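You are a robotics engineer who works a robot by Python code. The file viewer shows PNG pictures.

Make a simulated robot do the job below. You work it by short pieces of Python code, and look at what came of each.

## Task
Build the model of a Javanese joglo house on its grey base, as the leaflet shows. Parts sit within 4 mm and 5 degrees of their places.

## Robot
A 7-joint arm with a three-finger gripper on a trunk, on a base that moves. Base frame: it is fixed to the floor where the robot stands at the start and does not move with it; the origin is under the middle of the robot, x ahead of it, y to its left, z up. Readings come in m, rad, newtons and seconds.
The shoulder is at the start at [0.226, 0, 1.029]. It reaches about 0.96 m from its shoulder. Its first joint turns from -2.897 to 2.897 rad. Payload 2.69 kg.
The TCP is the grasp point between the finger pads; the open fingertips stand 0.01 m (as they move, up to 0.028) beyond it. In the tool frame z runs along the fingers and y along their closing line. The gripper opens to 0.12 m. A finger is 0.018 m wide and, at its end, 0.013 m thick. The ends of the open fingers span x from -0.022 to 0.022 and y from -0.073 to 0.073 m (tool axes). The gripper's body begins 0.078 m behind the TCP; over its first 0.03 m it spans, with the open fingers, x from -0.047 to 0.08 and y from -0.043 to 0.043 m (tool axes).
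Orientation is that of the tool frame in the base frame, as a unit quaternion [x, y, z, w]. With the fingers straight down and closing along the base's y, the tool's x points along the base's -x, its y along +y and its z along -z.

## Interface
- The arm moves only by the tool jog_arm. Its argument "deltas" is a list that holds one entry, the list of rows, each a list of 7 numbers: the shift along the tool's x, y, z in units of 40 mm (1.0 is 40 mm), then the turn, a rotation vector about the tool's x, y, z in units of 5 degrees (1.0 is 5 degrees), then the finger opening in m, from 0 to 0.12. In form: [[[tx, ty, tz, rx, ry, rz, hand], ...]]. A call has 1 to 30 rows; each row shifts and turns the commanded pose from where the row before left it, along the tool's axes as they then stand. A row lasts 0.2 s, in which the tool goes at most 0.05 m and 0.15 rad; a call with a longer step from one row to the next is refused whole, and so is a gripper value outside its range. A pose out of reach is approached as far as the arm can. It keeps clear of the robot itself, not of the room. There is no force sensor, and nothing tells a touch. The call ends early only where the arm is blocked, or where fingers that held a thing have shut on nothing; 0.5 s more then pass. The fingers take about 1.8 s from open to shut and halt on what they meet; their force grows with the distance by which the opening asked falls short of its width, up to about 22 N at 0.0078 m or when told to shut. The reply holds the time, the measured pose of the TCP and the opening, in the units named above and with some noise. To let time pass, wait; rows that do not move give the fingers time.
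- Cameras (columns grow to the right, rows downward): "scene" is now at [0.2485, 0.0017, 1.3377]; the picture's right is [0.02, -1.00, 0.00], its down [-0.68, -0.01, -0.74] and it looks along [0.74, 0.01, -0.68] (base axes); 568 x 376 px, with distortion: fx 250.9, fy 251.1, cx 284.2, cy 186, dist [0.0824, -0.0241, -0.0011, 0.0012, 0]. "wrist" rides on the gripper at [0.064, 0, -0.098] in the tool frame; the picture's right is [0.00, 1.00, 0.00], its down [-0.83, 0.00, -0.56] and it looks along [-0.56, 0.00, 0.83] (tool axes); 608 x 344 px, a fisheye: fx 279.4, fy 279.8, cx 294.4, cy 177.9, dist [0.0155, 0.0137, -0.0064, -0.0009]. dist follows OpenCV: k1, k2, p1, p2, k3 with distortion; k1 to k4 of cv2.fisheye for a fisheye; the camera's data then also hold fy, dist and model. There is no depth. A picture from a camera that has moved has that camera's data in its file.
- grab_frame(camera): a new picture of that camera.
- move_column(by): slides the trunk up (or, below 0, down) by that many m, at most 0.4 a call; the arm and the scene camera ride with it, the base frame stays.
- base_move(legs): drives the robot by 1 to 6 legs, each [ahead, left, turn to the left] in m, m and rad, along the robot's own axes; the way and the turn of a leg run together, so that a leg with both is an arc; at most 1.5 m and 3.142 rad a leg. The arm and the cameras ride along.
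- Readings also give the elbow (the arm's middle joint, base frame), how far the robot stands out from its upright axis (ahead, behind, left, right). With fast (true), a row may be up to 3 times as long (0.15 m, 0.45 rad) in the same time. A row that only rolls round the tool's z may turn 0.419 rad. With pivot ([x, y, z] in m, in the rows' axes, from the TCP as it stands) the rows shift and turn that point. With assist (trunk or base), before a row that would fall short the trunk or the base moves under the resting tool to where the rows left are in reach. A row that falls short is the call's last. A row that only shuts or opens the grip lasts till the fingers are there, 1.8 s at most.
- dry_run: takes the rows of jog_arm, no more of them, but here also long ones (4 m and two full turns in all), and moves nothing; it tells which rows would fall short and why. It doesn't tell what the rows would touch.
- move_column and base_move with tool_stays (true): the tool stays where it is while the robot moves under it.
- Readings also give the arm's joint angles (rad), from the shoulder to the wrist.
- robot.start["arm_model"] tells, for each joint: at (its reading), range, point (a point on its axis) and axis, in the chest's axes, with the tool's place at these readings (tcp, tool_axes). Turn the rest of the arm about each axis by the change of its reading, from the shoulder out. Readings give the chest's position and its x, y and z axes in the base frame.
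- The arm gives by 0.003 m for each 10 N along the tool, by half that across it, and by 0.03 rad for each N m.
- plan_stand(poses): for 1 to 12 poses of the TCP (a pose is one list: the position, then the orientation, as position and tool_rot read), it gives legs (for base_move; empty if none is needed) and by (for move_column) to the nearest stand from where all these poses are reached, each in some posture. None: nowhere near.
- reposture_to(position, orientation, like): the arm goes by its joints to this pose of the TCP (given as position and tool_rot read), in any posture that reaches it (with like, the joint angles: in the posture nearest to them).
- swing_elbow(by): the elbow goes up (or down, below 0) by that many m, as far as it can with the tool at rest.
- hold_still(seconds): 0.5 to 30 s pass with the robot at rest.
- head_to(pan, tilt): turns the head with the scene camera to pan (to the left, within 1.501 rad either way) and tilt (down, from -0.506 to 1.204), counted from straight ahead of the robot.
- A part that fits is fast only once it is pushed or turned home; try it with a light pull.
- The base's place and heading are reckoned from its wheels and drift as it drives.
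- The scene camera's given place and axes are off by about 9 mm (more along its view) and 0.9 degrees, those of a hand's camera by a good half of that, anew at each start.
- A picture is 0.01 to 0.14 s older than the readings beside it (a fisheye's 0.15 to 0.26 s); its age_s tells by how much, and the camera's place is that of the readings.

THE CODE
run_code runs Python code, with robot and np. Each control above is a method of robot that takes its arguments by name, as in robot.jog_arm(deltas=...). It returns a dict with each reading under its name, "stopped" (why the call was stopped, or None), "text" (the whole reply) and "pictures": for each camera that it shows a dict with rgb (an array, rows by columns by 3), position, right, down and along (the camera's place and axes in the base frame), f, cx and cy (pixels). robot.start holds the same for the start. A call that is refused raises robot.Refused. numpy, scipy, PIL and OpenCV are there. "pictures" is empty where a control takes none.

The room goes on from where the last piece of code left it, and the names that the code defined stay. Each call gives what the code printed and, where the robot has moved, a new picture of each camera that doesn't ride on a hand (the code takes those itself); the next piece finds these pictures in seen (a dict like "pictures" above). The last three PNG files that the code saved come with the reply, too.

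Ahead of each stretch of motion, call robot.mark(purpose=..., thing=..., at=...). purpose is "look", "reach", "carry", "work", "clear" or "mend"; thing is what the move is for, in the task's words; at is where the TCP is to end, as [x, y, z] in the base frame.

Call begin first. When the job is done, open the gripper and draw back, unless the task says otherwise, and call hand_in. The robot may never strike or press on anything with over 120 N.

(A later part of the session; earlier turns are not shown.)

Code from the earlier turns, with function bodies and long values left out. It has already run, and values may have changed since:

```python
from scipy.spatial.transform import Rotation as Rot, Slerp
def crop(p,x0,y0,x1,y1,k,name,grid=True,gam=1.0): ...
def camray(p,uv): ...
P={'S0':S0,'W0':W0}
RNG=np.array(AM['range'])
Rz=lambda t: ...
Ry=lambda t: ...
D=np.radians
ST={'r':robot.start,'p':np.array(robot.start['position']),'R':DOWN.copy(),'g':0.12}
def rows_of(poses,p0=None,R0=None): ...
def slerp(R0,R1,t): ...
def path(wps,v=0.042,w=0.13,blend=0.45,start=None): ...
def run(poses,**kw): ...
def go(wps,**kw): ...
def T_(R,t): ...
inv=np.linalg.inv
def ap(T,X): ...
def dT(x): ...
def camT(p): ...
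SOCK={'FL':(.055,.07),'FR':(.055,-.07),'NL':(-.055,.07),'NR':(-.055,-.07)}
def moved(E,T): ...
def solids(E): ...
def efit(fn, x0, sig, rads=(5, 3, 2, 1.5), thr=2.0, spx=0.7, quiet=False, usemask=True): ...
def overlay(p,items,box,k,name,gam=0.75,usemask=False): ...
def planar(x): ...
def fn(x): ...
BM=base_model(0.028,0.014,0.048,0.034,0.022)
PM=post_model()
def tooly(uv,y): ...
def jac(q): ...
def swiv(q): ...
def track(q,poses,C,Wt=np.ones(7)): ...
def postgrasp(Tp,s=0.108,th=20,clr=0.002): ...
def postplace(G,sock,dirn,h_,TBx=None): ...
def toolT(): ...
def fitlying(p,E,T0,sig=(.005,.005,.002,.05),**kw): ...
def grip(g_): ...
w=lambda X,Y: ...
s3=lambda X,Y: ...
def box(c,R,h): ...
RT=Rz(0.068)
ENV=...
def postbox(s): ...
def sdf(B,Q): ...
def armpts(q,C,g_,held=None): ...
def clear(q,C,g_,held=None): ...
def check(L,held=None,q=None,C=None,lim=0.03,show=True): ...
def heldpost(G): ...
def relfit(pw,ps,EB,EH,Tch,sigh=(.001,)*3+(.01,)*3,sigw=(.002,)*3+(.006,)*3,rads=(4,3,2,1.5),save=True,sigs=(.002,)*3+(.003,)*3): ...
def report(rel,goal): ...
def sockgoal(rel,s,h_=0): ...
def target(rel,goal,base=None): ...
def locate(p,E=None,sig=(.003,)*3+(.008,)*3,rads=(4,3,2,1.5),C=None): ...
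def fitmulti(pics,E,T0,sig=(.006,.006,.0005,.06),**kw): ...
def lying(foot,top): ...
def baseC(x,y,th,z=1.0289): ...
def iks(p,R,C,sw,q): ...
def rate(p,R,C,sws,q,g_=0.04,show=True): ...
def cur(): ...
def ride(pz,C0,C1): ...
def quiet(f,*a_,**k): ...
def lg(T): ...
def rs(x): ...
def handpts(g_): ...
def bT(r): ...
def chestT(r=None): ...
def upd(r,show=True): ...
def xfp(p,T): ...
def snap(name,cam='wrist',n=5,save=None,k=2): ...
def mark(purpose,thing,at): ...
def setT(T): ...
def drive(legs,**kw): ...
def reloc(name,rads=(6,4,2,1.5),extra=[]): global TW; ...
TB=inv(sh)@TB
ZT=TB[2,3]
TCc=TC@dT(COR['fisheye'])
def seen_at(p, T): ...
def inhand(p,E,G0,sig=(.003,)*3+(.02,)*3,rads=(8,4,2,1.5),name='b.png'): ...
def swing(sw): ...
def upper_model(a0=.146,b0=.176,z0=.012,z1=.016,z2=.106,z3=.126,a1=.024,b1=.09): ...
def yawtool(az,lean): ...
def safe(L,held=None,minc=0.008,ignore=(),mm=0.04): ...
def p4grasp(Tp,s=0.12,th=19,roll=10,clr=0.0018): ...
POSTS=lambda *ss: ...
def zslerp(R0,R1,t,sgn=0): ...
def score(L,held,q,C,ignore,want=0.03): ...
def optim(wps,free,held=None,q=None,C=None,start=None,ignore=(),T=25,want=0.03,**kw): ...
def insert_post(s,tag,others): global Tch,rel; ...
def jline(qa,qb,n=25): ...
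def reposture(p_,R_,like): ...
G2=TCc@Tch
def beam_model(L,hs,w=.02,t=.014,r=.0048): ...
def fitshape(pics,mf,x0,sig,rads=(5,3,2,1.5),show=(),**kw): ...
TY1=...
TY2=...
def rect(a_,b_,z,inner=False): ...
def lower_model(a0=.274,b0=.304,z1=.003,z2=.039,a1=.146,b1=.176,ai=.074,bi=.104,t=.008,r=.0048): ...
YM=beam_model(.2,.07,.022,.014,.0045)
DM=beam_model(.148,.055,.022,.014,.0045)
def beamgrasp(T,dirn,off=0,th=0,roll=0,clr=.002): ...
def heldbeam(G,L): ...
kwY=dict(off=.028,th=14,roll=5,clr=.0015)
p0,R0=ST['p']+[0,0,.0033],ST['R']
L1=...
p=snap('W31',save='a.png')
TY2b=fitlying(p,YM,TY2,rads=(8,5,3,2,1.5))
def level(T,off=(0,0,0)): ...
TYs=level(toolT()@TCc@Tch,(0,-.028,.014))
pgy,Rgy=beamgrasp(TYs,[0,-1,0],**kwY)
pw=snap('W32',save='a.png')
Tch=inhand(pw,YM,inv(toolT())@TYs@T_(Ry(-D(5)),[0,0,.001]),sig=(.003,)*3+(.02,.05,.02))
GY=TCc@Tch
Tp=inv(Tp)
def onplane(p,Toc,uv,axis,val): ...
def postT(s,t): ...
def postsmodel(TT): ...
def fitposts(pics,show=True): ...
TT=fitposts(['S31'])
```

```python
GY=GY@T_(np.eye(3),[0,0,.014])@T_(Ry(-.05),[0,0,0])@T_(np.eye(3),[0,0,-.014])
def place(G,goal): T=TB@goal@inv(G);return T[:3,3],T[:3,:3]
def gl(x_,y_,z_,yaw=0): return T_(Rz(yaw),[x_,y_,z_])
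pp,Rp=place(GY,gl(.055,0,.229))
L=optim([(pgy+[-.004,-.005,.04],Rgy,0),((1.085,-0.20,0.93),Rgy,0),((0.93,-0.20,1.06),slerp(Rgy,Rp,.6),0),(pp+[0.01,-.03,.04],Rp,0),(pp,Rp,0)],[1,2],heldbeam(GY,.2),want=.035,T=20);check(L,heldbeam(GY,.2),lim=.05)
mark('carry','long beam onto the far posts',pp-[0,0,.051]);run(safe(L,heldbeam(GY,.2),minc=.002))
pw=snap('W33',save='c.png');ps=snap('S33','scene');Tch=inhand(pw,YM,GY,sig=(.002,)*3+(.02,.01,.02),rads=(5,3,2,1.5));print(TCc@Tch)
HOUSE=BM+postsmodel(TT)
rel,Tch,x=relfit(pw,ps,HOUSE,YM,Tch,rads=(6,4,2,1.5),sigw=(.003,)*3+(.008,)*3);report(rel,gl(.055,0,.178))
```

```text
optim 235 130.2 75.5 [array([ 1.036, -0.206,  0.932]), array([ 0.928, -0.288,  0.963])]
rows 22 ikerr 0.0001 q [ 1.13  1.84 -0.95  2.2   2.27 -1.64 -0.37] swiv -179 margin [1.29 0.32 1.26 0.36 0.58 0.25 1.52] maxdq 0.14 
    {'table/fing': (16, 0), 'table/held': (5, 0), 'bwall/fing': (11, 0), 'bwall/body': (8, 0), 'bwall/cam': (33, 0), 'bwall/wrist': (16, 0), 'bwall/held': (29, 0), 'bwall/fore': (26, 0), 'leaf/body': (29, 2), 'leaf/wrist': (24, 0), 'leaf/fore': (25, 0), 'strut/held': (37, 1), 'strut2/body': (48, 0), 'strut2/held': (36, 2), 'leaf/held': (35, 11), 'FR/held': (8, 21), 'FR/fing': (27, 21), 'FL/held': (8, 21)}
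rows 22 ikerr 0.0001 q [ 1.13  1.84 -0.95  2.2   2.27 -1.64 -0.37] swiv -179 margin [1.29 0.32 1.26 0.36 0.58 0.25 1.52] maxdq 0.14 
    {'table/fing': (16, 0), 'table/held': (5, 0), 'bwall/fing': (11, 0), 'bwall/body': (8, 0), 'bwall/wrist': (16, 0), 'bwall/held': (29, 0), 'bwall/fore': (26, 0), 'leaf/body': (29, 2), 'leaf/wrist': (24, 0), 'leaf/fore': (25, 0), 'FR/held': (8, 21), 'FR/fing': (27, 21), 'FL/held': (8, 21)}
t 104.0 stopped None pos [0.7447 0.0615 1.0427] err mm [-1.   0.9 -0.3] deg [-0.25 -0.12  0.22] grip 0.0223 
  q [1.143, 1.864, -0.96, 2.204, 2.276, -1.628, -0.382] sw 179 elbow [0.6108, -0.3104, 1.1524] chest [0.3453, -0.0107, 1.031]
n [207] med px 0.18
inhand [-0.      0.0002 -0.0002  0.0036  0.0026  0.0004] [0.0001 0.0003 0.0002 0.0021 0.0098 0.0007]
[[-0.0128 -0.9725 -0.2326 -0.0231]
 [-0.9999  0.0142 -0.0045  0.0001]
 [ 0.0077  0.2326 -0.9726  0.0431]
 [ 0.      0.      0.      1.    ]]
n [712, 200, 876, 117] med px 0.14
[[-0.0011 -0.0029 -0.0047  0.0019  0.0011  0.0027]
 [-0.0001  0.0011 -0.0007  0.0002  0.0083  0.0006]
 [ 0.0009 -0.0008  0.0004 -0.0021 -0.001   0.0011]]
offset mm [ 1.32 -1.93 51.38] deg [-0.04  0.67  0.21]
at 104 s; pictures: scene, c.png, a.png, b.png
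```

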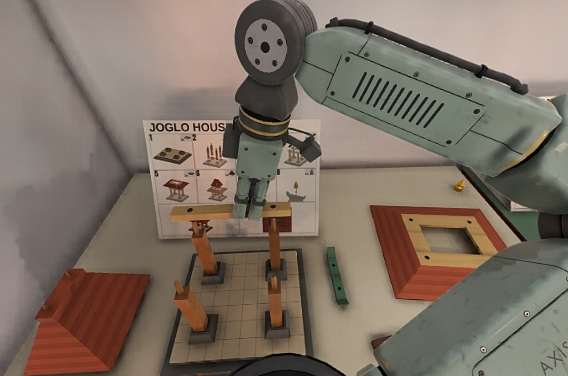

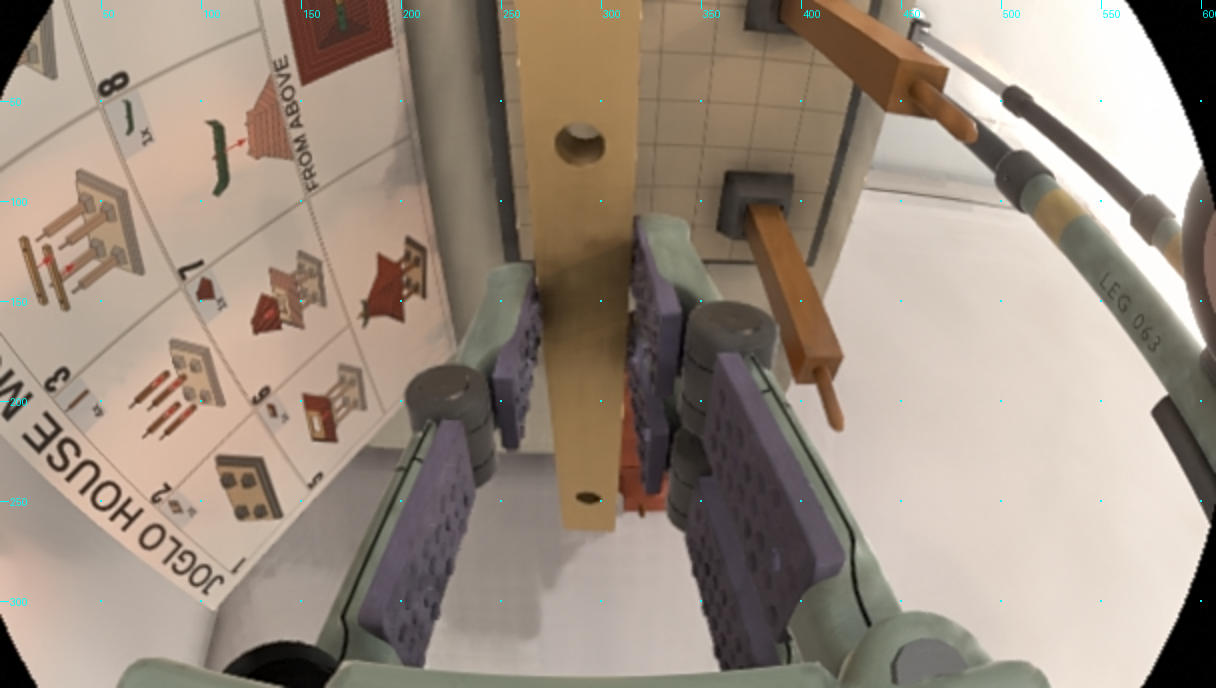

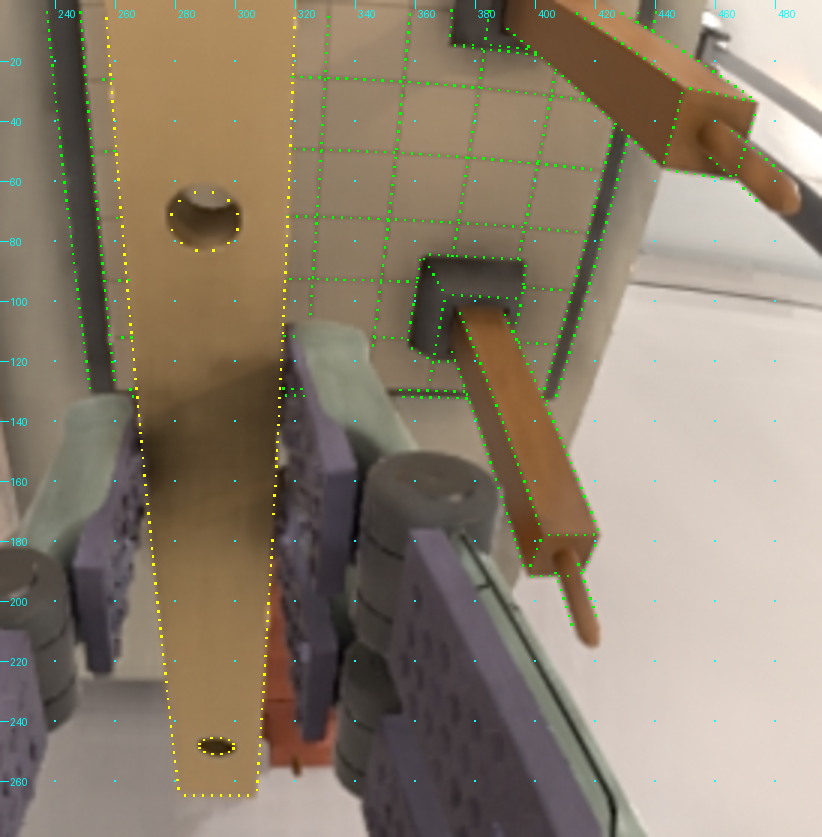

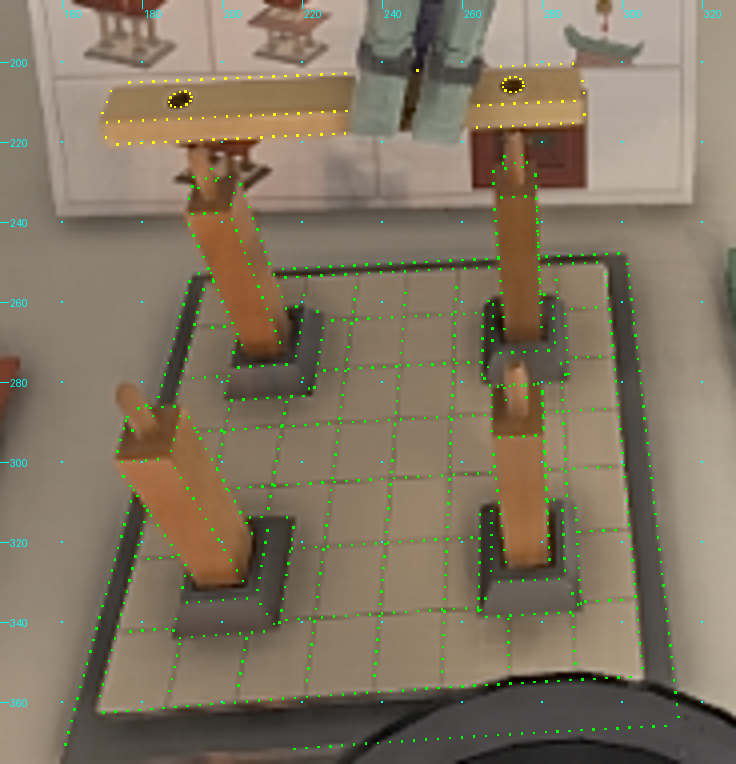

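```python
def meas(tag,EB,EH,goal,**kw):
    global rel,Tch
    pw=snap('W'+tag);ps=snap('S'+tag,'scene');kw.setdefault('sigw',(.003,)*3+(.008,)*3);kw.setdefault('rads',(7,4,2,1.5));rel,Tch,x=relfit(pw,ps,EB,EH,Tch,**kw);report(rel,goal);return rel
def up(T,dz): T=T.copy();T[2,3]+=dz;return T
goal=gl(.0554,.0002,.178,.004)
go([target(rel,up(goal,.038))],v=.012);meas('34',HOUSE,YM,goal);
```

```text
t 104.9 stopped None pos [0.7448 0.0635 1.028 ] err mm [ 0.6  0.9 -1.5] deg [0.24 0.17 0.08] grip 0.0223 
  q [1.148, 1.838, -0.977, 2.238, 2.246, -1.604, -0.375] sw 180 elbow [0.6069, -0.3104, 1.1433] chest [0.3454, -0.0106, 1.031]
n [746, 204, 880, 114] med px 0.13
[[-0.0008 -0.002  -0.0039 -0.0027 -0.0006  0.0025]
 [-0.0002 -0.0012  0.0004  0.0012  0.0098  0.0003]
 [ 0.0008  0.      0.0003 -0.0008 -0.0009  0.001 ]]
offset mm [-0.62  0.65 38.81] deg [ 0.73  0.72 -0.04]
at 105 s; pictures: scene, a.png, b.png
```

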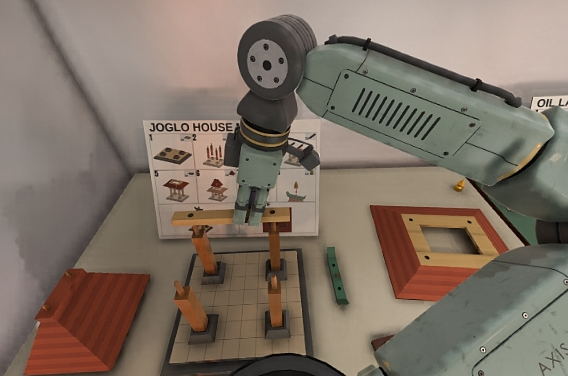

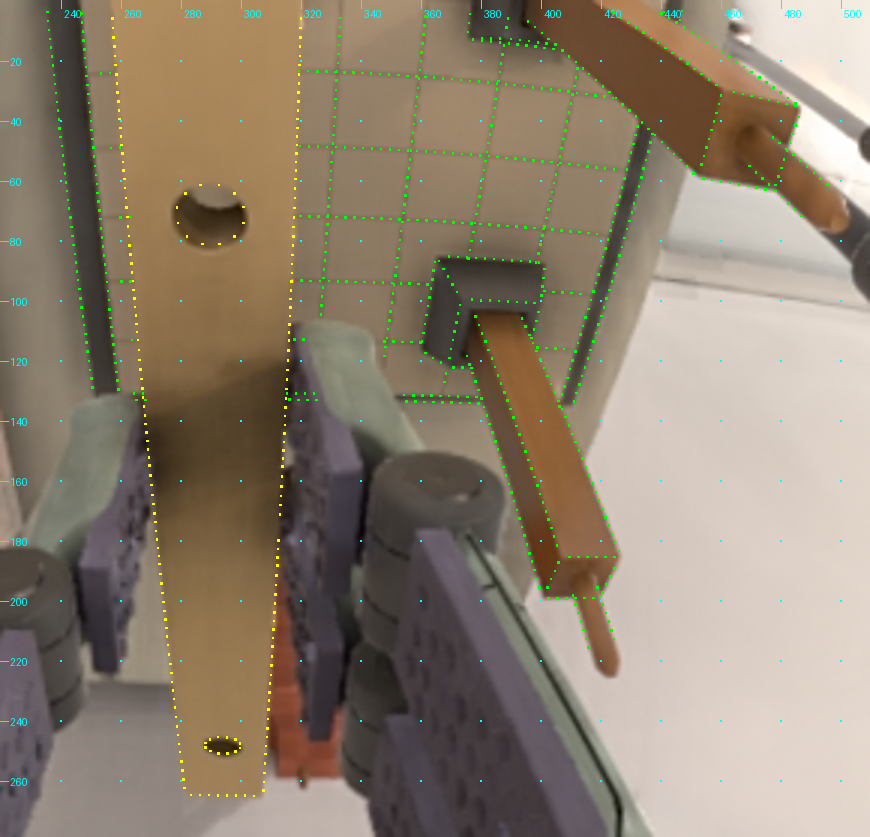

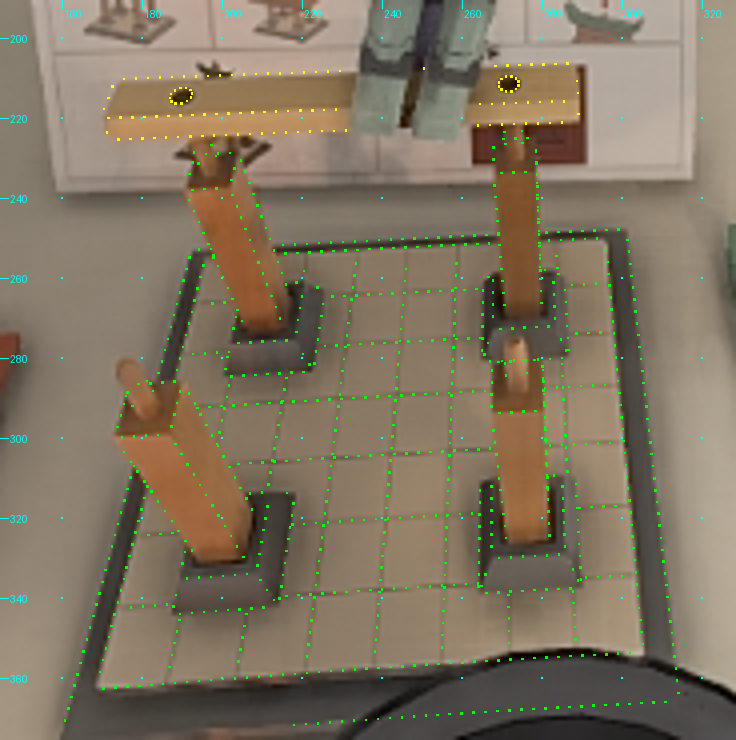

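```python
def soft(rel,goal,dz,kp=.7,kr=(.5,0,.7)):
    rv=Rot.from_matrix(goal[:3,:3]@rel[:3,:3].T).as_rotvec()*kr;t_=rel[:3,3]+(goal[:3,3]-rel[:3,3])*kp;t_[2]=goal[2,3]+dz
    return target(rel,T_(Rot.from_rotvec(rv).as_matrix()@rel[:3,:3],t_))
T0=Tch.copy();go([soft(rel,goal,.036),soft(rel,goal,.027)],v=.007,blend=.2);meas('35',HOUSE,YM,goal,save=False);sl=lg(inv(T0)@Tch);print('slip',sl)
if rel[2,3]-goal[2,3]<.0295 and abs(sl[3])<.02:
    go([soft(rel,goal,-.002,kp=.5)],v=.01);meas('36',HOUSE,YM,goal);print('slip',lg(inv(T0)@Tch))
```

```text
t 106.1 stopped None pos [0.7447 0.062  1.0171] err mm [ 0.  -0.4 -0.8] deg [0.04 0.09 0.11] grip 0.0223 
  q [1.148, 1.826, -1.0, 2.258, 2.222, -1.593, -0.372] sw 180 elbow [0.6108, -0.313, 1.1387] chest [0.3453, -0.0107, 1.031]
n [792, 202, 868, 113] med px 0.13
[[-0.0023 -0.0023 -0.0023 -0.0026  0.0008  0.0023]
 [-0.0001 -0.0003  0.0005 -0.0025  0.0099 -0.0002]
 [ 0.0007  0.0006  0.0004  0.0001 -0.0011  0.001 ]]
offset mm [-0.13  0.15 25.33] deg [ 0.12  1.38 -0.06]
slip [-0.0001 -0.0003  0.0005 -0.0025  0.0099 -0.0002]
t 107.5 stopped None pos [0.7453 0.0618 0.992 ] err mm [ 0.5 -0.6  1.4] deg [ 0.26 -0.06  0.05] grip 0.0223 
  q [1.159, 1.799, -1.054, 2.306, 2.169, -1.553, -0.37] sw 179 elbow [0.6117, -0.3157, 1.1305] chest [0.345, -0.0107, 1.031]
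n [917, 198, 857, 108] med px 0.13
[[-0.0012 -0.0033 -0.0025 -0.0032  0.0022  0.0035]
 [-0.     -0.0001  0.0002  0.0031  0.0026 -0.0008]
 [ 0.0011  0.0012  0.0005  0.0008 -0.0016  0.0011]]
offset mm [ 0.1  -0.6   0.13] deg [ 0.33  1.41 -0.08]
slip [-0.0002 -0.0004  0.0007  0.0006  0.0125 -0.0011]
at 107 s; pictures: scene, a.png, b.png
```

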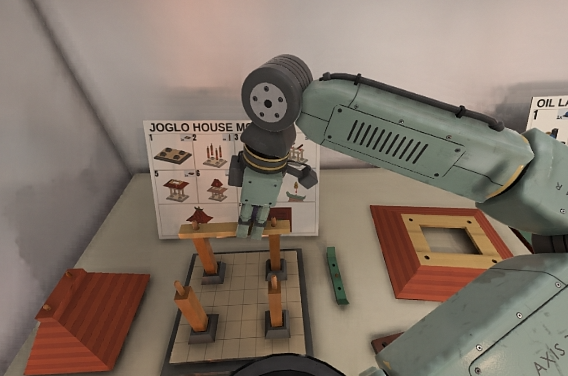

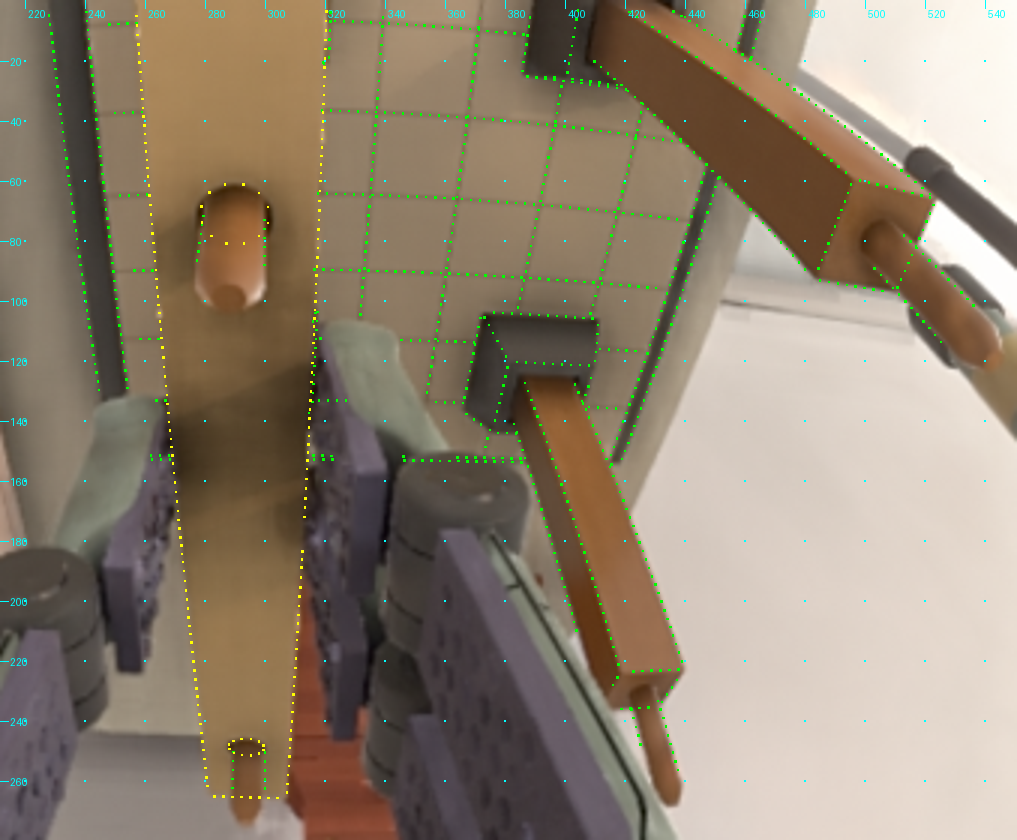

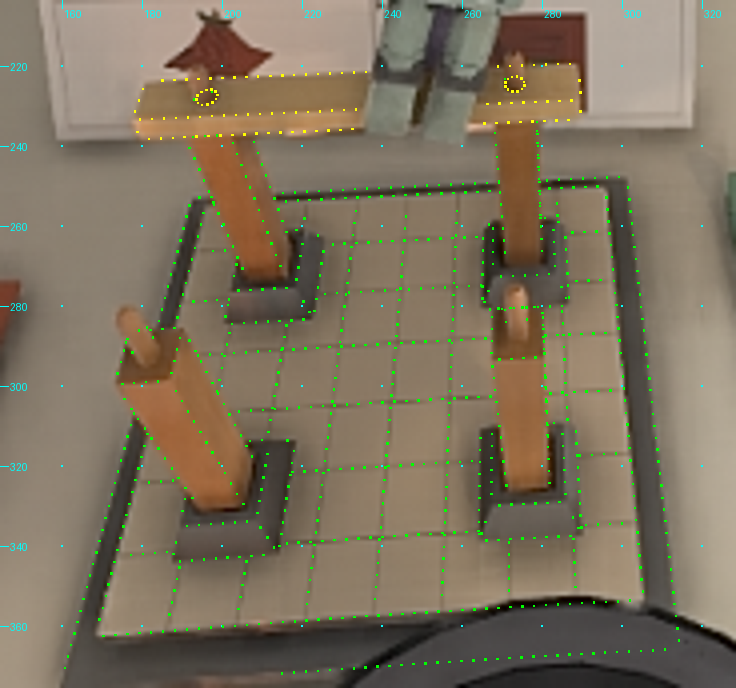

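```python
ENV['Y2']=box(ap(TB,[.055,0,.185]),TB[:3,:3],[.011,.1,.007])
TD2,_=fitshape(['S1','S14','S23','W5','W9'],lambda:DM,[.666,-.453,.065],[.005,.005,.05],usemask=False)
TASK={'Y1':((.611,-.443,.812),yawtool(273,0)),'Y1p':((.634,.084,.99),yawtool(275,0)),'D1':((.633,-.24,.812),yawtool(285,0)),'D2':((.666,-.453,.812),yawtool(274,0)),'DpL':((.683,.158,1.0),yawtool(185,0)),'DpR':((.695,.019,1.0),yawtool(185,0)),
'L':((.845,-.39,.82),yawtool(270,0)),'Lp':((.689,.089,1.0),yawtool(275,0)),'U':((.6486,.382,.925),yawtool(184,0)),'Up':((.689,.089,1.15),yawtool(275,0)),'R':((.75,-.115,.812),yawtool(186,0)),'F':((1.06,-.525,.815),yawtool(150,25)),'Fp':((.68,.08,1.16),yawtool(230,25))}
for B_ in[(0.13,-0.17,0),(0.12,-0.10,0)]:
    Cx=baseC(*B_);print(B_)
    for k,(p_,R_) in TASK.items():
        print(k,end='');o=rate(np.array(p_),R_,Cx,[170],[1,1.7,-1.6,1.6,1.8,-1.4,0])
        if not o:print()
```

```text
n [90, 91, 110, 59, 59] med px 0.15
[ 0.6646 -0.453   0.0645] 
 [0.0012 0.0014 0.0026]
(0.13, -0.17, 0)
Y1   sw 170 [ 1.94  1.75 -1.6   2.25  1.69 -1.44 -1.32] margin 0.32 j4 None 80
Y1p   sw 170 [ 0.41  1.95 -1.22  2.07  2.07 -1.67  0.1 ] margin 0.22 j2 None 80
D1   sw 170 [ 1.5   1.76 -1.56  2.52  1.69 -1.43 -0.83] margin 0.05 j4 None 80
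D2   sw 170 [ 1.78  1.74 -1.62  2.1   1.7  -1.44 -1.34] margin 0.42 j2 None 80
DpL   sw 170 [ 0.18  1.96 -1.34  1.77  2.   -1.7   1.58] margin 0.20 j2 None 80
DpR   sw 170 [ 0.61  1.96 -1.22  2.02  2.07 -1.69  1.42] margin 0.21 j2 None 80
L   sw 170 [ 1.24  1.73 -1.65  1.66  1.73 -1.48 -1.17] margin 0.43 j2 None 80
Lp   sw 170 [ 0.39  1.96 -1.28  1.91  2.04 -1.7  -0.05] margin 0.20 j2 None 80
U   sw 170 [-0.49  1.84 -1.6   1.16  1.83 -1.65  1.58] margin 0.33 j2 ('NR', 'elbow') 51
Up   sw 170 [ 0.33  2.15 -1.12  1.59  2.2  -1.93 -0.15] margin 0.02 j2 None 80
R   sw 170 [ 0.94  1.75 -1.61  2.16  1.69 -1.44  1.11] margin 0.40 j4 ('Y2', 'wrist') 70
F   sw 170 [ 0.85  1.64 -1.73  0.8   1.52 -1.12  0.52] margin 0.53 j2 None 80
Fp   sw 170 [ 0.65  2.11 -0.89  1.93  2.07 -1.57  0.7 ] margin 0.05 j2 None 80
(0.12, -0.1, 0)
Y1   sw 170 [ 1.93  1.74 -1.63  2.05  1.7  -1.44 -1.52] margin 0.42 j2 None 80
Y1p   sw 170 [ 0.64  1.94 -1.16  2.18  2.11 -1.67 -0.02] margin 0.22 j2 None 80
D1   sw 170 [ 1.66  1.75 -1.58  2.42  1.69 -1.43 -1.08] margin 0.15 j4 None 80
D2   sw 170 [ 1.77  1.73 -1.64  1.9   1.7  -1.45 -1.53] margin 0.43 j2 None 80
DpL   sw 170 [ 0.4   1.96 -1.28  1.91  2.04 -1.7   1.51] margin 0.20 j2 None 80
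DpR   sw 170 [ 0.83  1.96 -1.19  2.08  2.09 -1.69  1.27] margin 0.21 j2 None 80
L   sw 170 [ 1.26  1.72 -1.67  1.48  1.73 -1.49 -1.36] margin 0.44 j2 None 80
Lp   sw 170 [ 0.61  1.96 -1.23  2.01  2.07 -1.69 -0.16] margin 0.21 j2 None 80
U   sw 170 [-0.26  1.85 -1.55  1.44  1.85 -1.63  1.65] margin 0.31 j2 ('NR', 'elbow') 62
Up   sw 170 [ 0.56  2.14 -1.05  1.69  2.25 -1.93 -0.25] margin 0.02 j2 None 80
R   sw 170 [ 1.1   1.75 -1.61  2.14  1.69 -1.44  0.92] margin 0.42 j2 ('Y2', 'wrist') 70
F
Fp   sw 170 [ 0.92  2.11 -0.83  1.99  2.18 -1.52  0.52] margin 0.06 j2 None 80
at 107 s; pictures: none, as the robot has not moved
```

```python
def release(thing,press=.002,ease=.0035,g_=.042,lift=.075,dxy=(0,0),R_=None,then=None):
    p_,R0=ST['p'].copy(),ST['R'];g0=ST['g']
    if press: mark('work','press the '+thing+' home',p_-[0,0,press]);run([(p_-[0,0,press],R0,g0)])
    p1=p_+[0,0,ease-press];mark('clear',thing,p1+[*dxy,lift])
    L=[(p1,R0,g0),(p1,R0,g_)]+path([(p1+[0,0,min(lift,.05)],R0,g_),(p1+[*dxy,lift],R0 if R_ is None else R_,g_)] if then is None else then(p1,R0),start=(p1,R0,g_),v=.035);return L
L=release('far long beam');check(L);run(L)
mark('reach','second long beam',[.611,-.443,.812]);drive([[-0.097,-0.143,0.0]])
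HOUSE=HOUSE+moved(YM,gl(.055,0,.178));reloc('S37',extra=solids(HOUSE));snap('W37',save='b.png');
```

```text
t 107.8 stopped None pos [0.7453 0.062  0.9911] err mm [ 0.5 -0.4  2.5] deg [ 0.26 -0.06  0.05] grip 0.0221 
  q [1.159, 1.798, -1.054, 2.306, 2.166, -1.552, -0.372] sw 179 elbow [0.6117, -0.3157, 1.1305] chest [0.345, -0.0107, 1.031]
rows 6 ikerr 0.0000 q [ 1.13  1.89 -0.91  2.16  2.31 -1.66 -0.38] swiv 180 margin [1.7  0.27 1.51 0.26 0.55 0.34 2.62] maxdq 0.05 
    {'FR/fing': (11, 0), 'Y2/fing': (-3, 0)}
t 109.7 stopped None pos [0.7458 0.0633 1.0676] err mm [1.  0.9 0.5] deg [-0.31 -0.17  0.12] grip 0.0425 
  q [1.131, 1.895, -0.915, 2.161, 2.307, -1.663, -0.379] sw 179 elbow [0.6106, -0.2999, 1.1646] chest [0.3453, -0.0106, 1.0314]
t 111.5 stopped None pos [ 0.6486 -0.0806  1.067 ] err mm [ 3.1  5.3 -0.1] deg [-0.3  -0.16 -0.02] grip 0.0425 
  q [1.131, 1.895, -0.915, 2.161, 2.306, -1.662, -0.379] sw 179 elbow [0.5166, -0.4409, 1.167] chest [0.2478, -0.1524, 1.0303]
[0.1233, -0.1562, 0.001] [[1.0, -0.0025, -0.0002], [0.0025, 1.0, -0.0003], [0.0002, 0.0003, 1.0]] [0.573, 0.306, 0.306, 0.354]
n [563] med px 0.15
reloc [ 0.0005  0.001  -0.0015  0.      0.0003  0.0003 -0.0006  0.     -0.    ] [0.0008 0.0011 0.0017]
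base in world [ 0.1235 -0.1549  0.      0.      0.      0.0008]
at 112 s; pictures: scene, a.png, b.png
```

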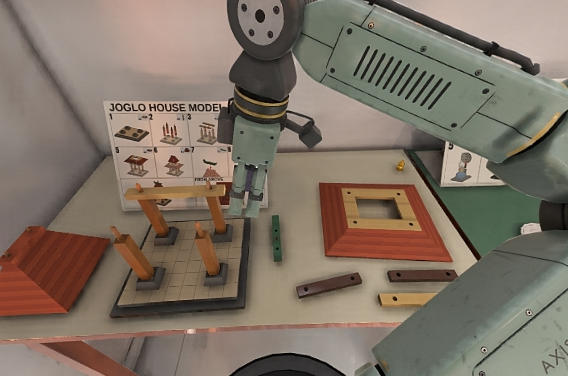

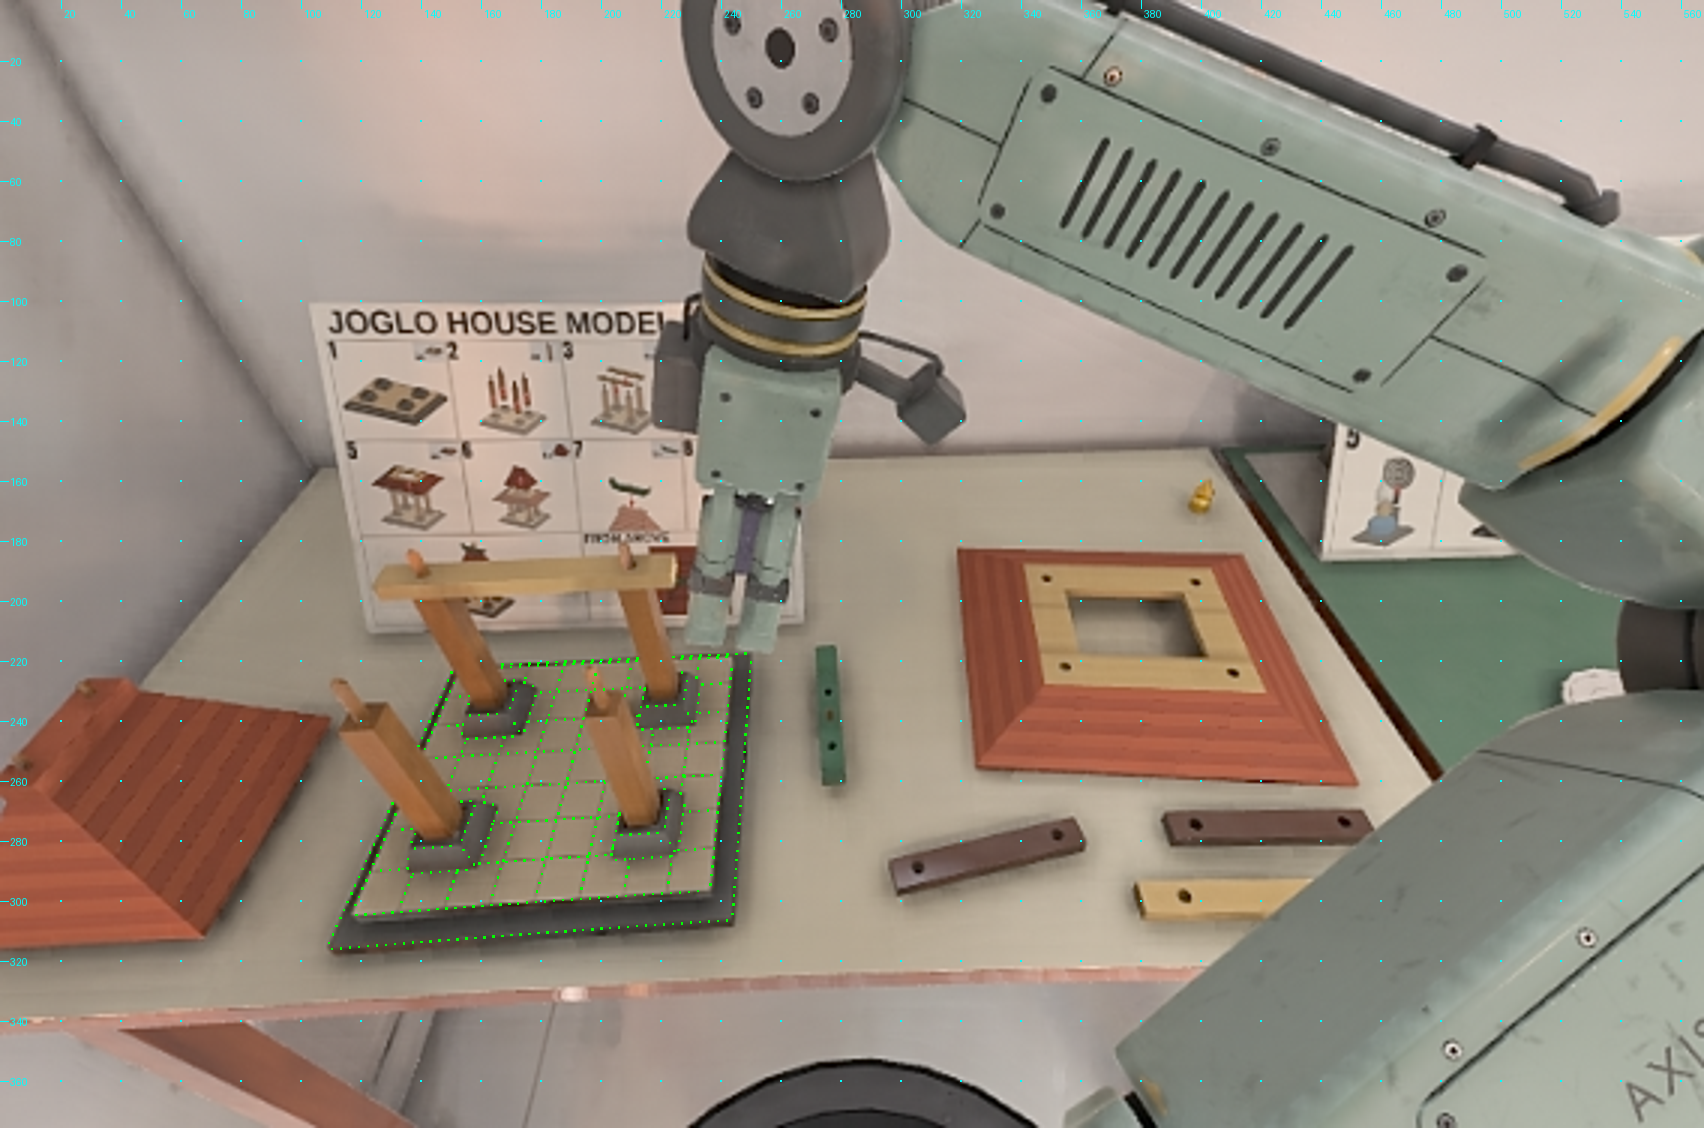

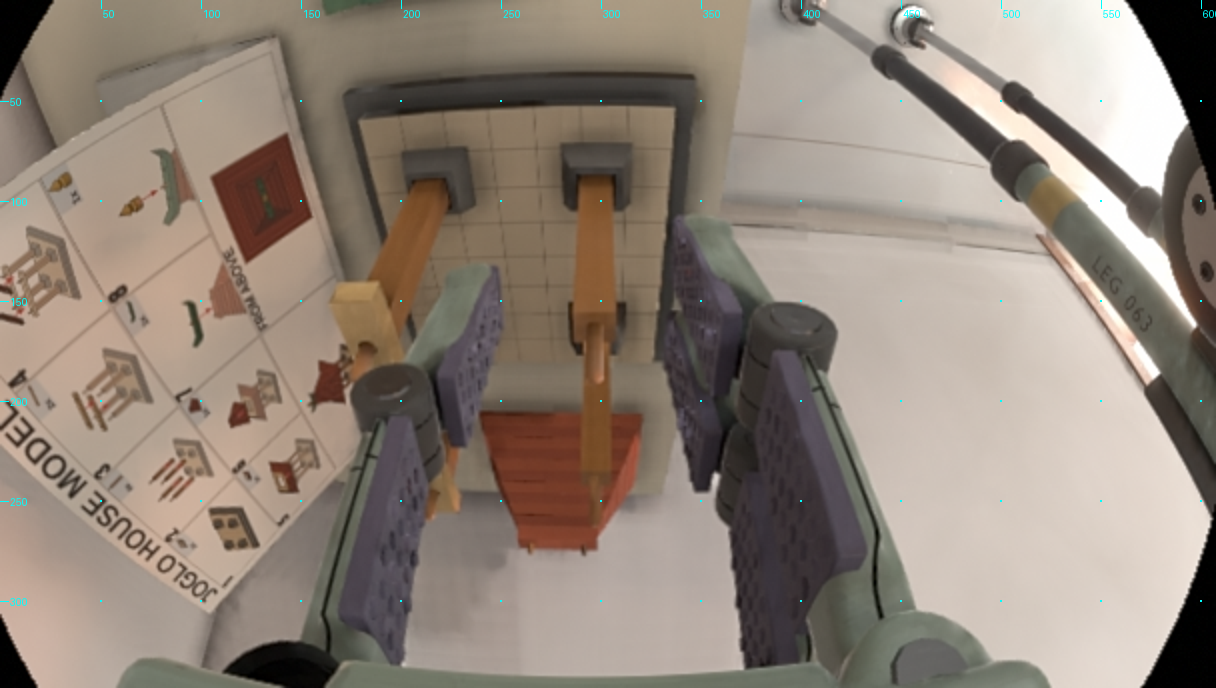

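```python
upd(ST['r']);ST['p']=ST['pm']-[.0005,.0005,0]
ENV['beams']=box([.65,-.35,ZT+.007],RT,[.035,.19,.007])
kwY=dict(off=.02,th=8,clr=.0042);pgy,Rgy=beamgrasp(TY1,[0,-1,0],**kwY)
L=path([((0.65,-0.33,0.97),slerp(ST['R'],Rgy,.6),.038),(pgy+[0,0,.08],Rgy,.036),(pgy+[0,0,.035],Rgy,.036)]);run(safe(L))
def lookat(tag,E,T0,off,save=True,usemask=False):
    p=snap('W'+tag,save='a.png' if save else None);Tb=fitlying(p,E,T0,rads=(10,6,3,2),usemask=usemask);Tc=inhand(p,E,TCc@inv(camT(p))@Tb,sig=(.003,)*3+(.005,.005,.02),rads=(3,2,1.5));Ts=level(toolT()@TCc@Tc,off);print('seen',lg(Ts),'moved',lg(Ts)-lg(T0));return Ts
TYs=lookat('38',YM,TY1,(0,-.02,.014))
```

```text
t 111.5 stopped None pos [ 0.6493 -0.0804  1.067 ] err mm [ 3.1  5.3 -0.1] deg [-0.3  -0.16 -0.02] grip 0.0425 
  q [1.131, 1.895, -0.915, 2.161, 2.306, -1.662, -0.379] sw 179 elbow [0.5166, -0.4409, 1.167] chest [0.2478, -0.1524, 1.0303]
rows 13 ikerr 0.0001 q [ 1.86  1.3  -1.25  2.03  1.6  -1.96 -1.48] swiv -157 margin [1.   0.3  1.32 0.36 0.56 0.   1.52] maxdq 0.12 
    {'beams/fing': (29, 12)}
Traceback (most recent call last):
  File "code75", line 5, in <module>
    L=path([((0.65,-0.33,0.97),slerp(ST['R'],Rgy,.6),.038),(pgy+[0,0,.08],Rgy,.036),(pgy+[0,0,.035],Rgy,.036)]);run(safe(L))
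                                                                                                                    ~~~~^^^
  File "code43", line 8, in safe
    assert not bad and mar>mm and Q[:,7].max()<1e-3 and t_.startswith('every'),(bad,mar,t_)
           ^^^^^^^^^^^^^^^^^^^^^^^^^^^^^^^^^^^^^^^^^^^^^^^^^^^^^^^^^^^^^^^^^^^
AssertionError: ({}, np.float64(0.000267821273993718), 'every row is in reach')
at 112 s; pictures: scene
```

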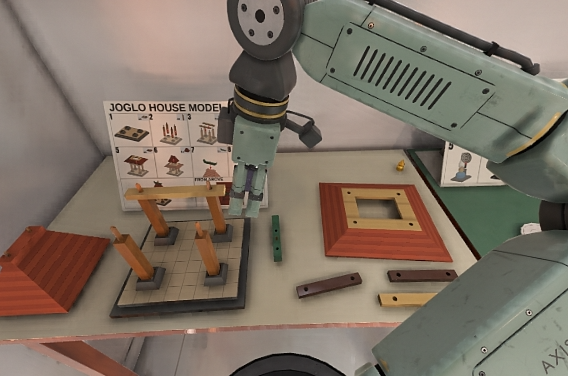

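```python
kwY=dict(off=.022,th=0,clr=.0045);pgy,Rgy=beamgrasp(TY1,[0,-1,0],**kwY)
L=optim([((0.64,-0.30,0.95),slerp(ST['R'],Rgy,.7),.038),(pgy+[0,0,.06],Rgy,.036),(pgy+[0,0,.035],Rgy,.036)],[0],T=8);run(safe(L))
def lookat(tag,E,T0,off,save=True,usemask=False):
    p=snap('W'+tag,save='a.png' if save else None);Tb=fitlying(p,E,T0,rads=(10,6,3,2),usemask=usemask);Tc=inhand(p,E,TCc@inv(camT(p))@Tb,sig=(.003,)*3+(.005,.005,.02),rads=(3,2,1.5));Ts=level(toolT()@TCc@Tc,off);print('seen',lg(Ts),'moved',lg(Ts)-lg(T0));return Ts
TYs=lookat('38',YM,TY1,(0,-.02,.014))
```

```text
optim 200 43.7 21.3 [array([ 0.683, -0.263,  0.929])]
rows 13 ikerr 0.0001 q [ 1.92  1.53 -1.41  2.12  1.62 -1.73 -1.43] swiv -173 margin [0.94 0.28 1.16 0.27 0.57 0.25 1.57] maxdq 0.20 
    {'beams/fing': (27, 12)}
t 115.2 stopped None pos [ 0.6139 -0.4639  0.848 ] err mm [1.9 1.2 2.7] deg [-0.23 -0.41 -0.26] grip 0.0363 
  q [1.923, 1.606, -1.431, 2.124, 1.669, -1.669, -1.424] sw -178 elbow [0.2559, -0.5034, 1.0427] chest [0.2467, -0.1537, 1.0255]
n [204] med px 0.14
d [ 0.0021  0.0029 -0.001   0.0023] sd [0.     0.0002 0.0003 0.0007]
n [204] med px 0.14
inhand [ 0.      0.      0.0002 -0.0034 -0.0001 -0.0001] [0.0001 0.0002 0.0003 0.0031 0.005  0.0007]
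seen [ 0.6104 -0.4416  0.776   0.      0.      0.068 ] moved [-0.0003  0.0015 -0.0017  0.      0.      0.0071]
at 115 s; pictures: scene, a.png, b.png
```

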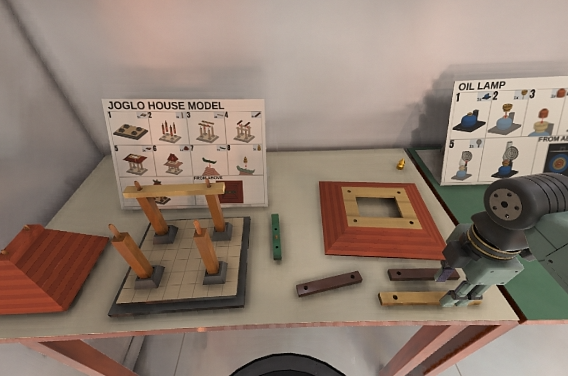

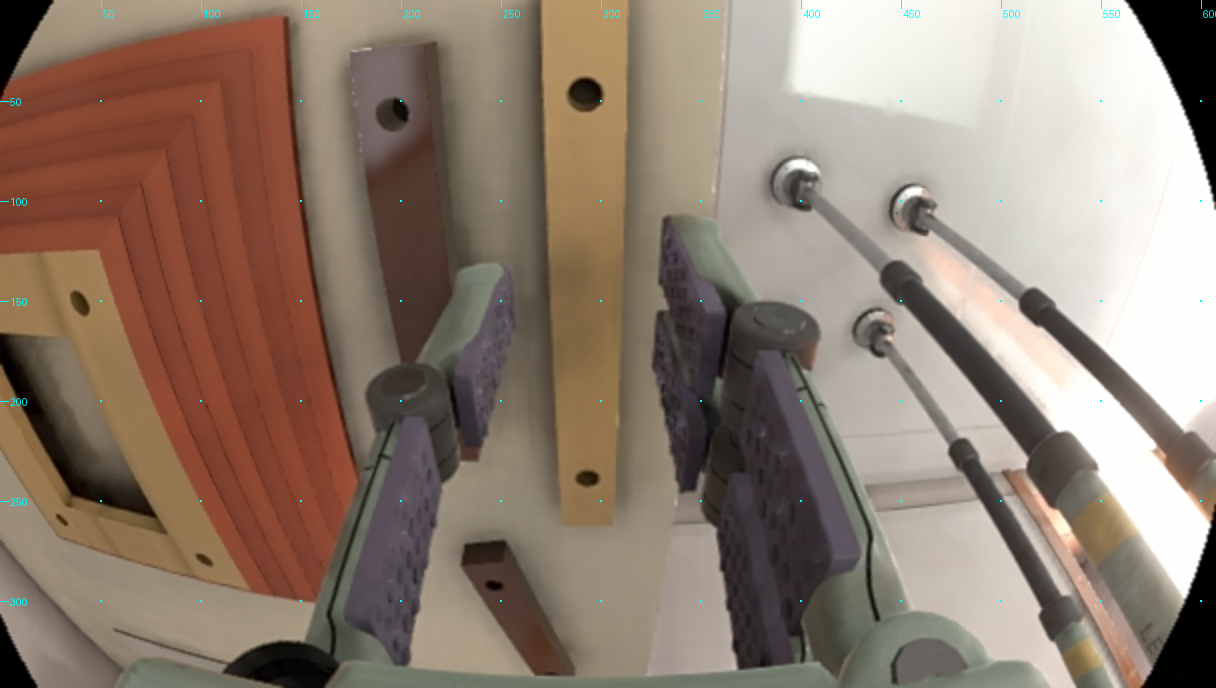

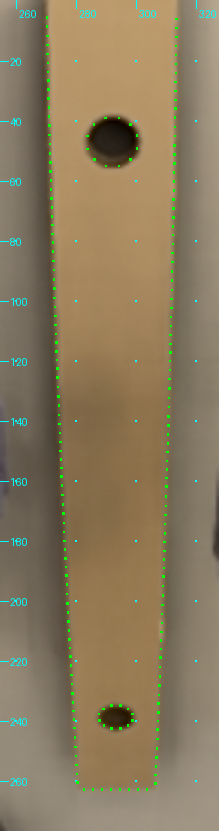

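```python
kwY['clr']=.005;pgy,Rgy=beamgrasp(TYs,[0,-1,0],**kwY)
go([(pgy,Rgy,None)],v=.018);r=grip(0.0);assert .020<r['gripper_width']<.024
pw=snap('W39');Tch=inhand(pw,YM,inv(toolT())@TYs,sig=(.003,)*3+(.01,.005,.02));GY=TCc@Tch;print(GY)
TT2=quiet(fitposts,['S37','W37','W36','S36']);print({s:np.round((ap(postT(s,TT2[s]),[0,0,.183])[:2]-SOCK[s])*1e3,2) for s in SOCK})
pp,Rp=place(GY,gl(-.055,0,.227))
L=optim([(pgy+[0,0,.10],Rgy,0),((0.66,-0.2,1.06),slerp(Rgy,Rp,.6),0),(pp+[0,-.03,.04],Rp,0),(pp,Rp,0)],[1],heldbeam(GY,.2),want=.035,T=12)
mark('carry','second long beam onto the near posts',pp-[0,0,.049]);run(safe(L,heldbeam(GY,.2),minc=.002,ignore=('beams/held','beams/fing')))
HOUSE=BM+postsmodel(TT2)+moved(YM,gl(.055,0,.178));goal=gl(-.055,0,.178);meas('40',HOUSE,YM,goal,sigh=(.0007,)*3+(.005,.002,.005));
```

```text
t 116.5 stopped None pos [ 0.6123 -0.4632  0.8104] err mm [0.4 0.4 1.4] deg [-0.32 -0.17 -0.18] grip 0.0363 
  q [1.929, 1.553, -1.504, 2.14, 1.587, -1.634, -1.428] sw -177 elbow [0.2548, -0.5037, 1.0223] chest [0.2467, -0.1537, 1.0255]
t 117.2 stopped None pos [ 0.6128 -0.4625  0.8115] err mm [0.9 1.1 2.5] deg [-0.32 -0.17 -0.18] grip 0.0218 
  q [1.929, 1.555, -1.503, 2.14, 1.588, -1.635, -1.428] sw -177 elbow [0.2548, -0.5037, 1.0223] chest [0.2467, -0.1537, 1.0255]
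n [228] med px 0.13
inhand [ 0.0001  0.     -0.0004  0.0028  0.0002  0.0024] [0.0001 0.0002 0.0002 0.0023 0.0049 0.0006]
[[-0.0024 -1.      0.0028 -0.022 ]
 [-1.      0.0024 -0.0002 -0.0001]
 [ 0.0002 -0.0028 -1.      0.0334]
 [ 0.      0.      0.      1.    ]]
{'FL': array([0.24, 0.62]), 'FR': array([-0.98, -1.52]), 'NL': array([0.23, 0.7 ]), 'NR': array([0.35, 0.63])}
optim 140 123.3 104.8 [array([ 0.707, -0.198,  1.024])]
rows 18 ikerr 0.0000 q [ 0.62  2.16 -1.17  2.04  2.27 -1.61 -0.09] swiv 158 margin [0.94 0.   1.09 0.26 0.57 0.29 1.57] maxdq 0.24 
    {'table/fing': (19, 0), 'table/held': (6, 0), 'beams/fing': (5, 0), 'beams/held': (-1, 0), 'NR/held': (6, 17), 'NR/fing': (29, 17), 'NL/held': (6, 17)}
Traceback (most recent call last):
  File "code77", line 8, in <module>
    mark('carry','second long beam onto the near posts',pp-[0,0,.049]);run(safe(L,heldbeam(GY,.2),minc=.002,ignore=('beams/held','beams/fing')))
                                                                           ~~~~^^^^^^^^^^^^^^^^^^^^^^^^^^^^^^^^^^^^^^^^^^^^^^^^^^^^^^^^^^^^^^^^
  File "code43", line 8, in safe
    assert not bad and mar>mm and Q[:,7].max()<1e-3 and t_.startswith('every'),(bad,mar,t_)
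           ^^^^^^^^^^^^^^^^^^^^^^^^^^^^^^^^^^^^^^^^^^^^^^^^^^^^^^^^^^^^^^^^^^^
AssertionError: ({}, np.float64(0.002519346853899318), 'every row is in reach')
at 117 s; pictures: scene, a.png, b.png
```

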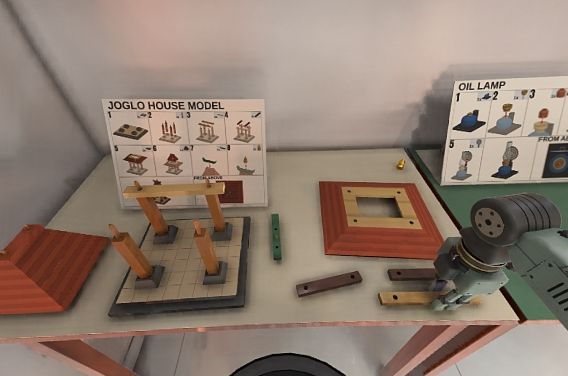

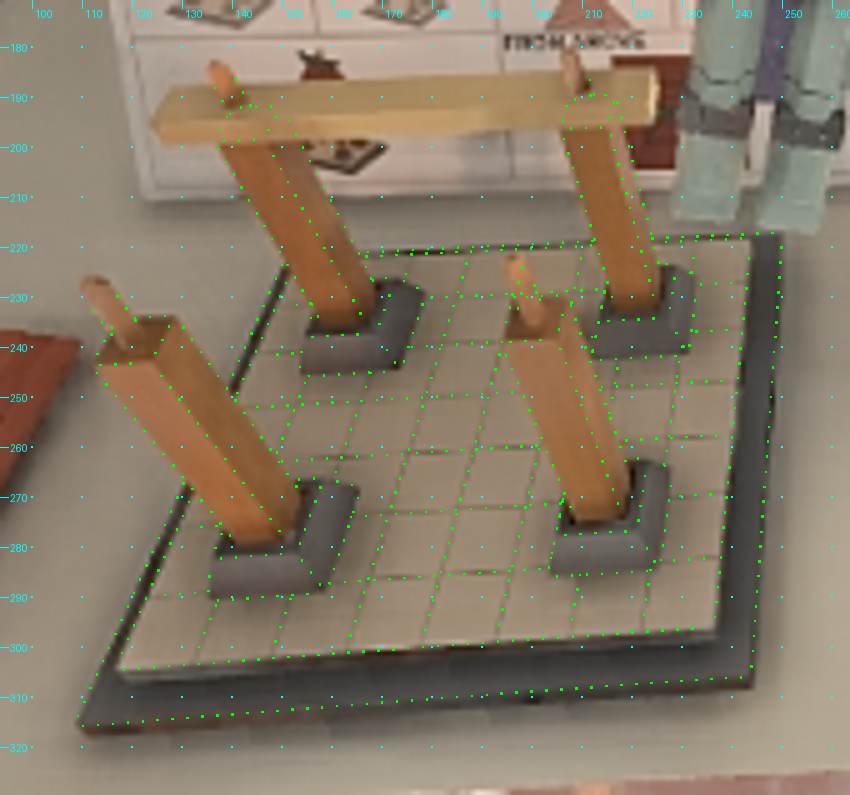

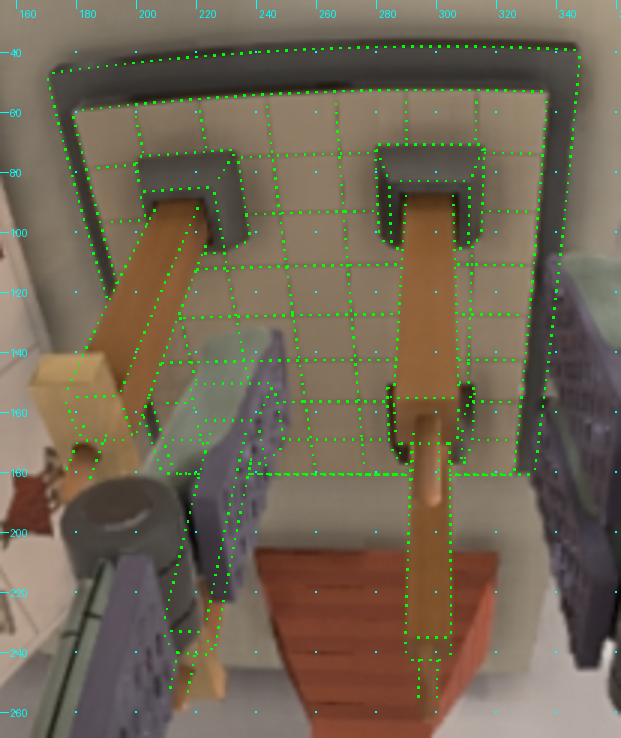

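```python
def safe(L,held=None,minc=0.008,ignore=(),mm=0.04):
    C=chestT();Q=track(ST['r']['joint angles'],L,C);bad={}
    for qq,l in zip(Q,L):
        for k,v in clear(qq[:7],C,l[2],held).items():
            if v<minc and '/'.join(k) not in ignore: bad[k]=min(bad.get(k,1),v)
    check(L,held);mar=np.minimum(Q[:,:7]-RNG[:,0],RNG[:,1]-Q[:,:7])[:,[0,2,3,4,5,6]].min();t_=robot.dry_run(deltas=[rows_of(L[:30])])['text']
    assert not bad and mar>mm and Q[:,7].max()<1e-3 and t_.startswith('every'),(bad,mar,t_)
    return L
run(safe(L,heldbeam(GY,.2),minc=.002,ignore=('beams/held','beams/fing')))
TT2['FR']=TT2['FL'].copy()
HOUSE=BM+postsmodel(TT2)+moved(YM,gl(.055,0,.178));goal=gl(-.0547,.0006,.178);meas('40',HOUSE,YM,goal,sigh=(.0007,)*3+(.005,.002,.005));
```

```text
rows 18 ikerr 0.0000 q [ 0.62  2.16 -1.17  2.04  2.27 -1.61 -0.09] swiv 158 margin [0.94 0.   1.09 0.26 0.57 0.29 1.57] maxdq 0.24 
    {'table/fing': (19, 0), 'table/held': (6, 0), 'beams/fing': (5, 0), 'beams/held': (-1, 0), 'NR/held': (6, 17), 'NR/fing': (29, 17), 'NL/held': (6, 17)}
t 121.3 stopped None pos [0.6357 0.063  1.0389] err mm [0.1 0.6 0.7] deg [-0.15 -0.31  0.04] grip 0.0218 
  q [0.534, 2.012, -1.107, 2.039, 2.176, -1.747, 0.01] sw 169 elbow [0.6342, -0.2897, 1.1917] chest [0.2467, -0.1538, 1.0251]
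n [992, 227, 746, 121] med px 0.15
[[ 0.001  -0.0023 -0.0033  0.004  -0.002   0.0031]
 [ 0.     -0.0003 -0.0001  0.0044  0.0001 -0.0001]
 [ 0.0001  0.0009  0.0001 -0.0002 -0.      0.0009]]
offset mm [ 0.12 -2.15 49.74] deg [-0.13 -0.15 -0.03]
at 121 s; pictures: scene, a.png, b.png
```

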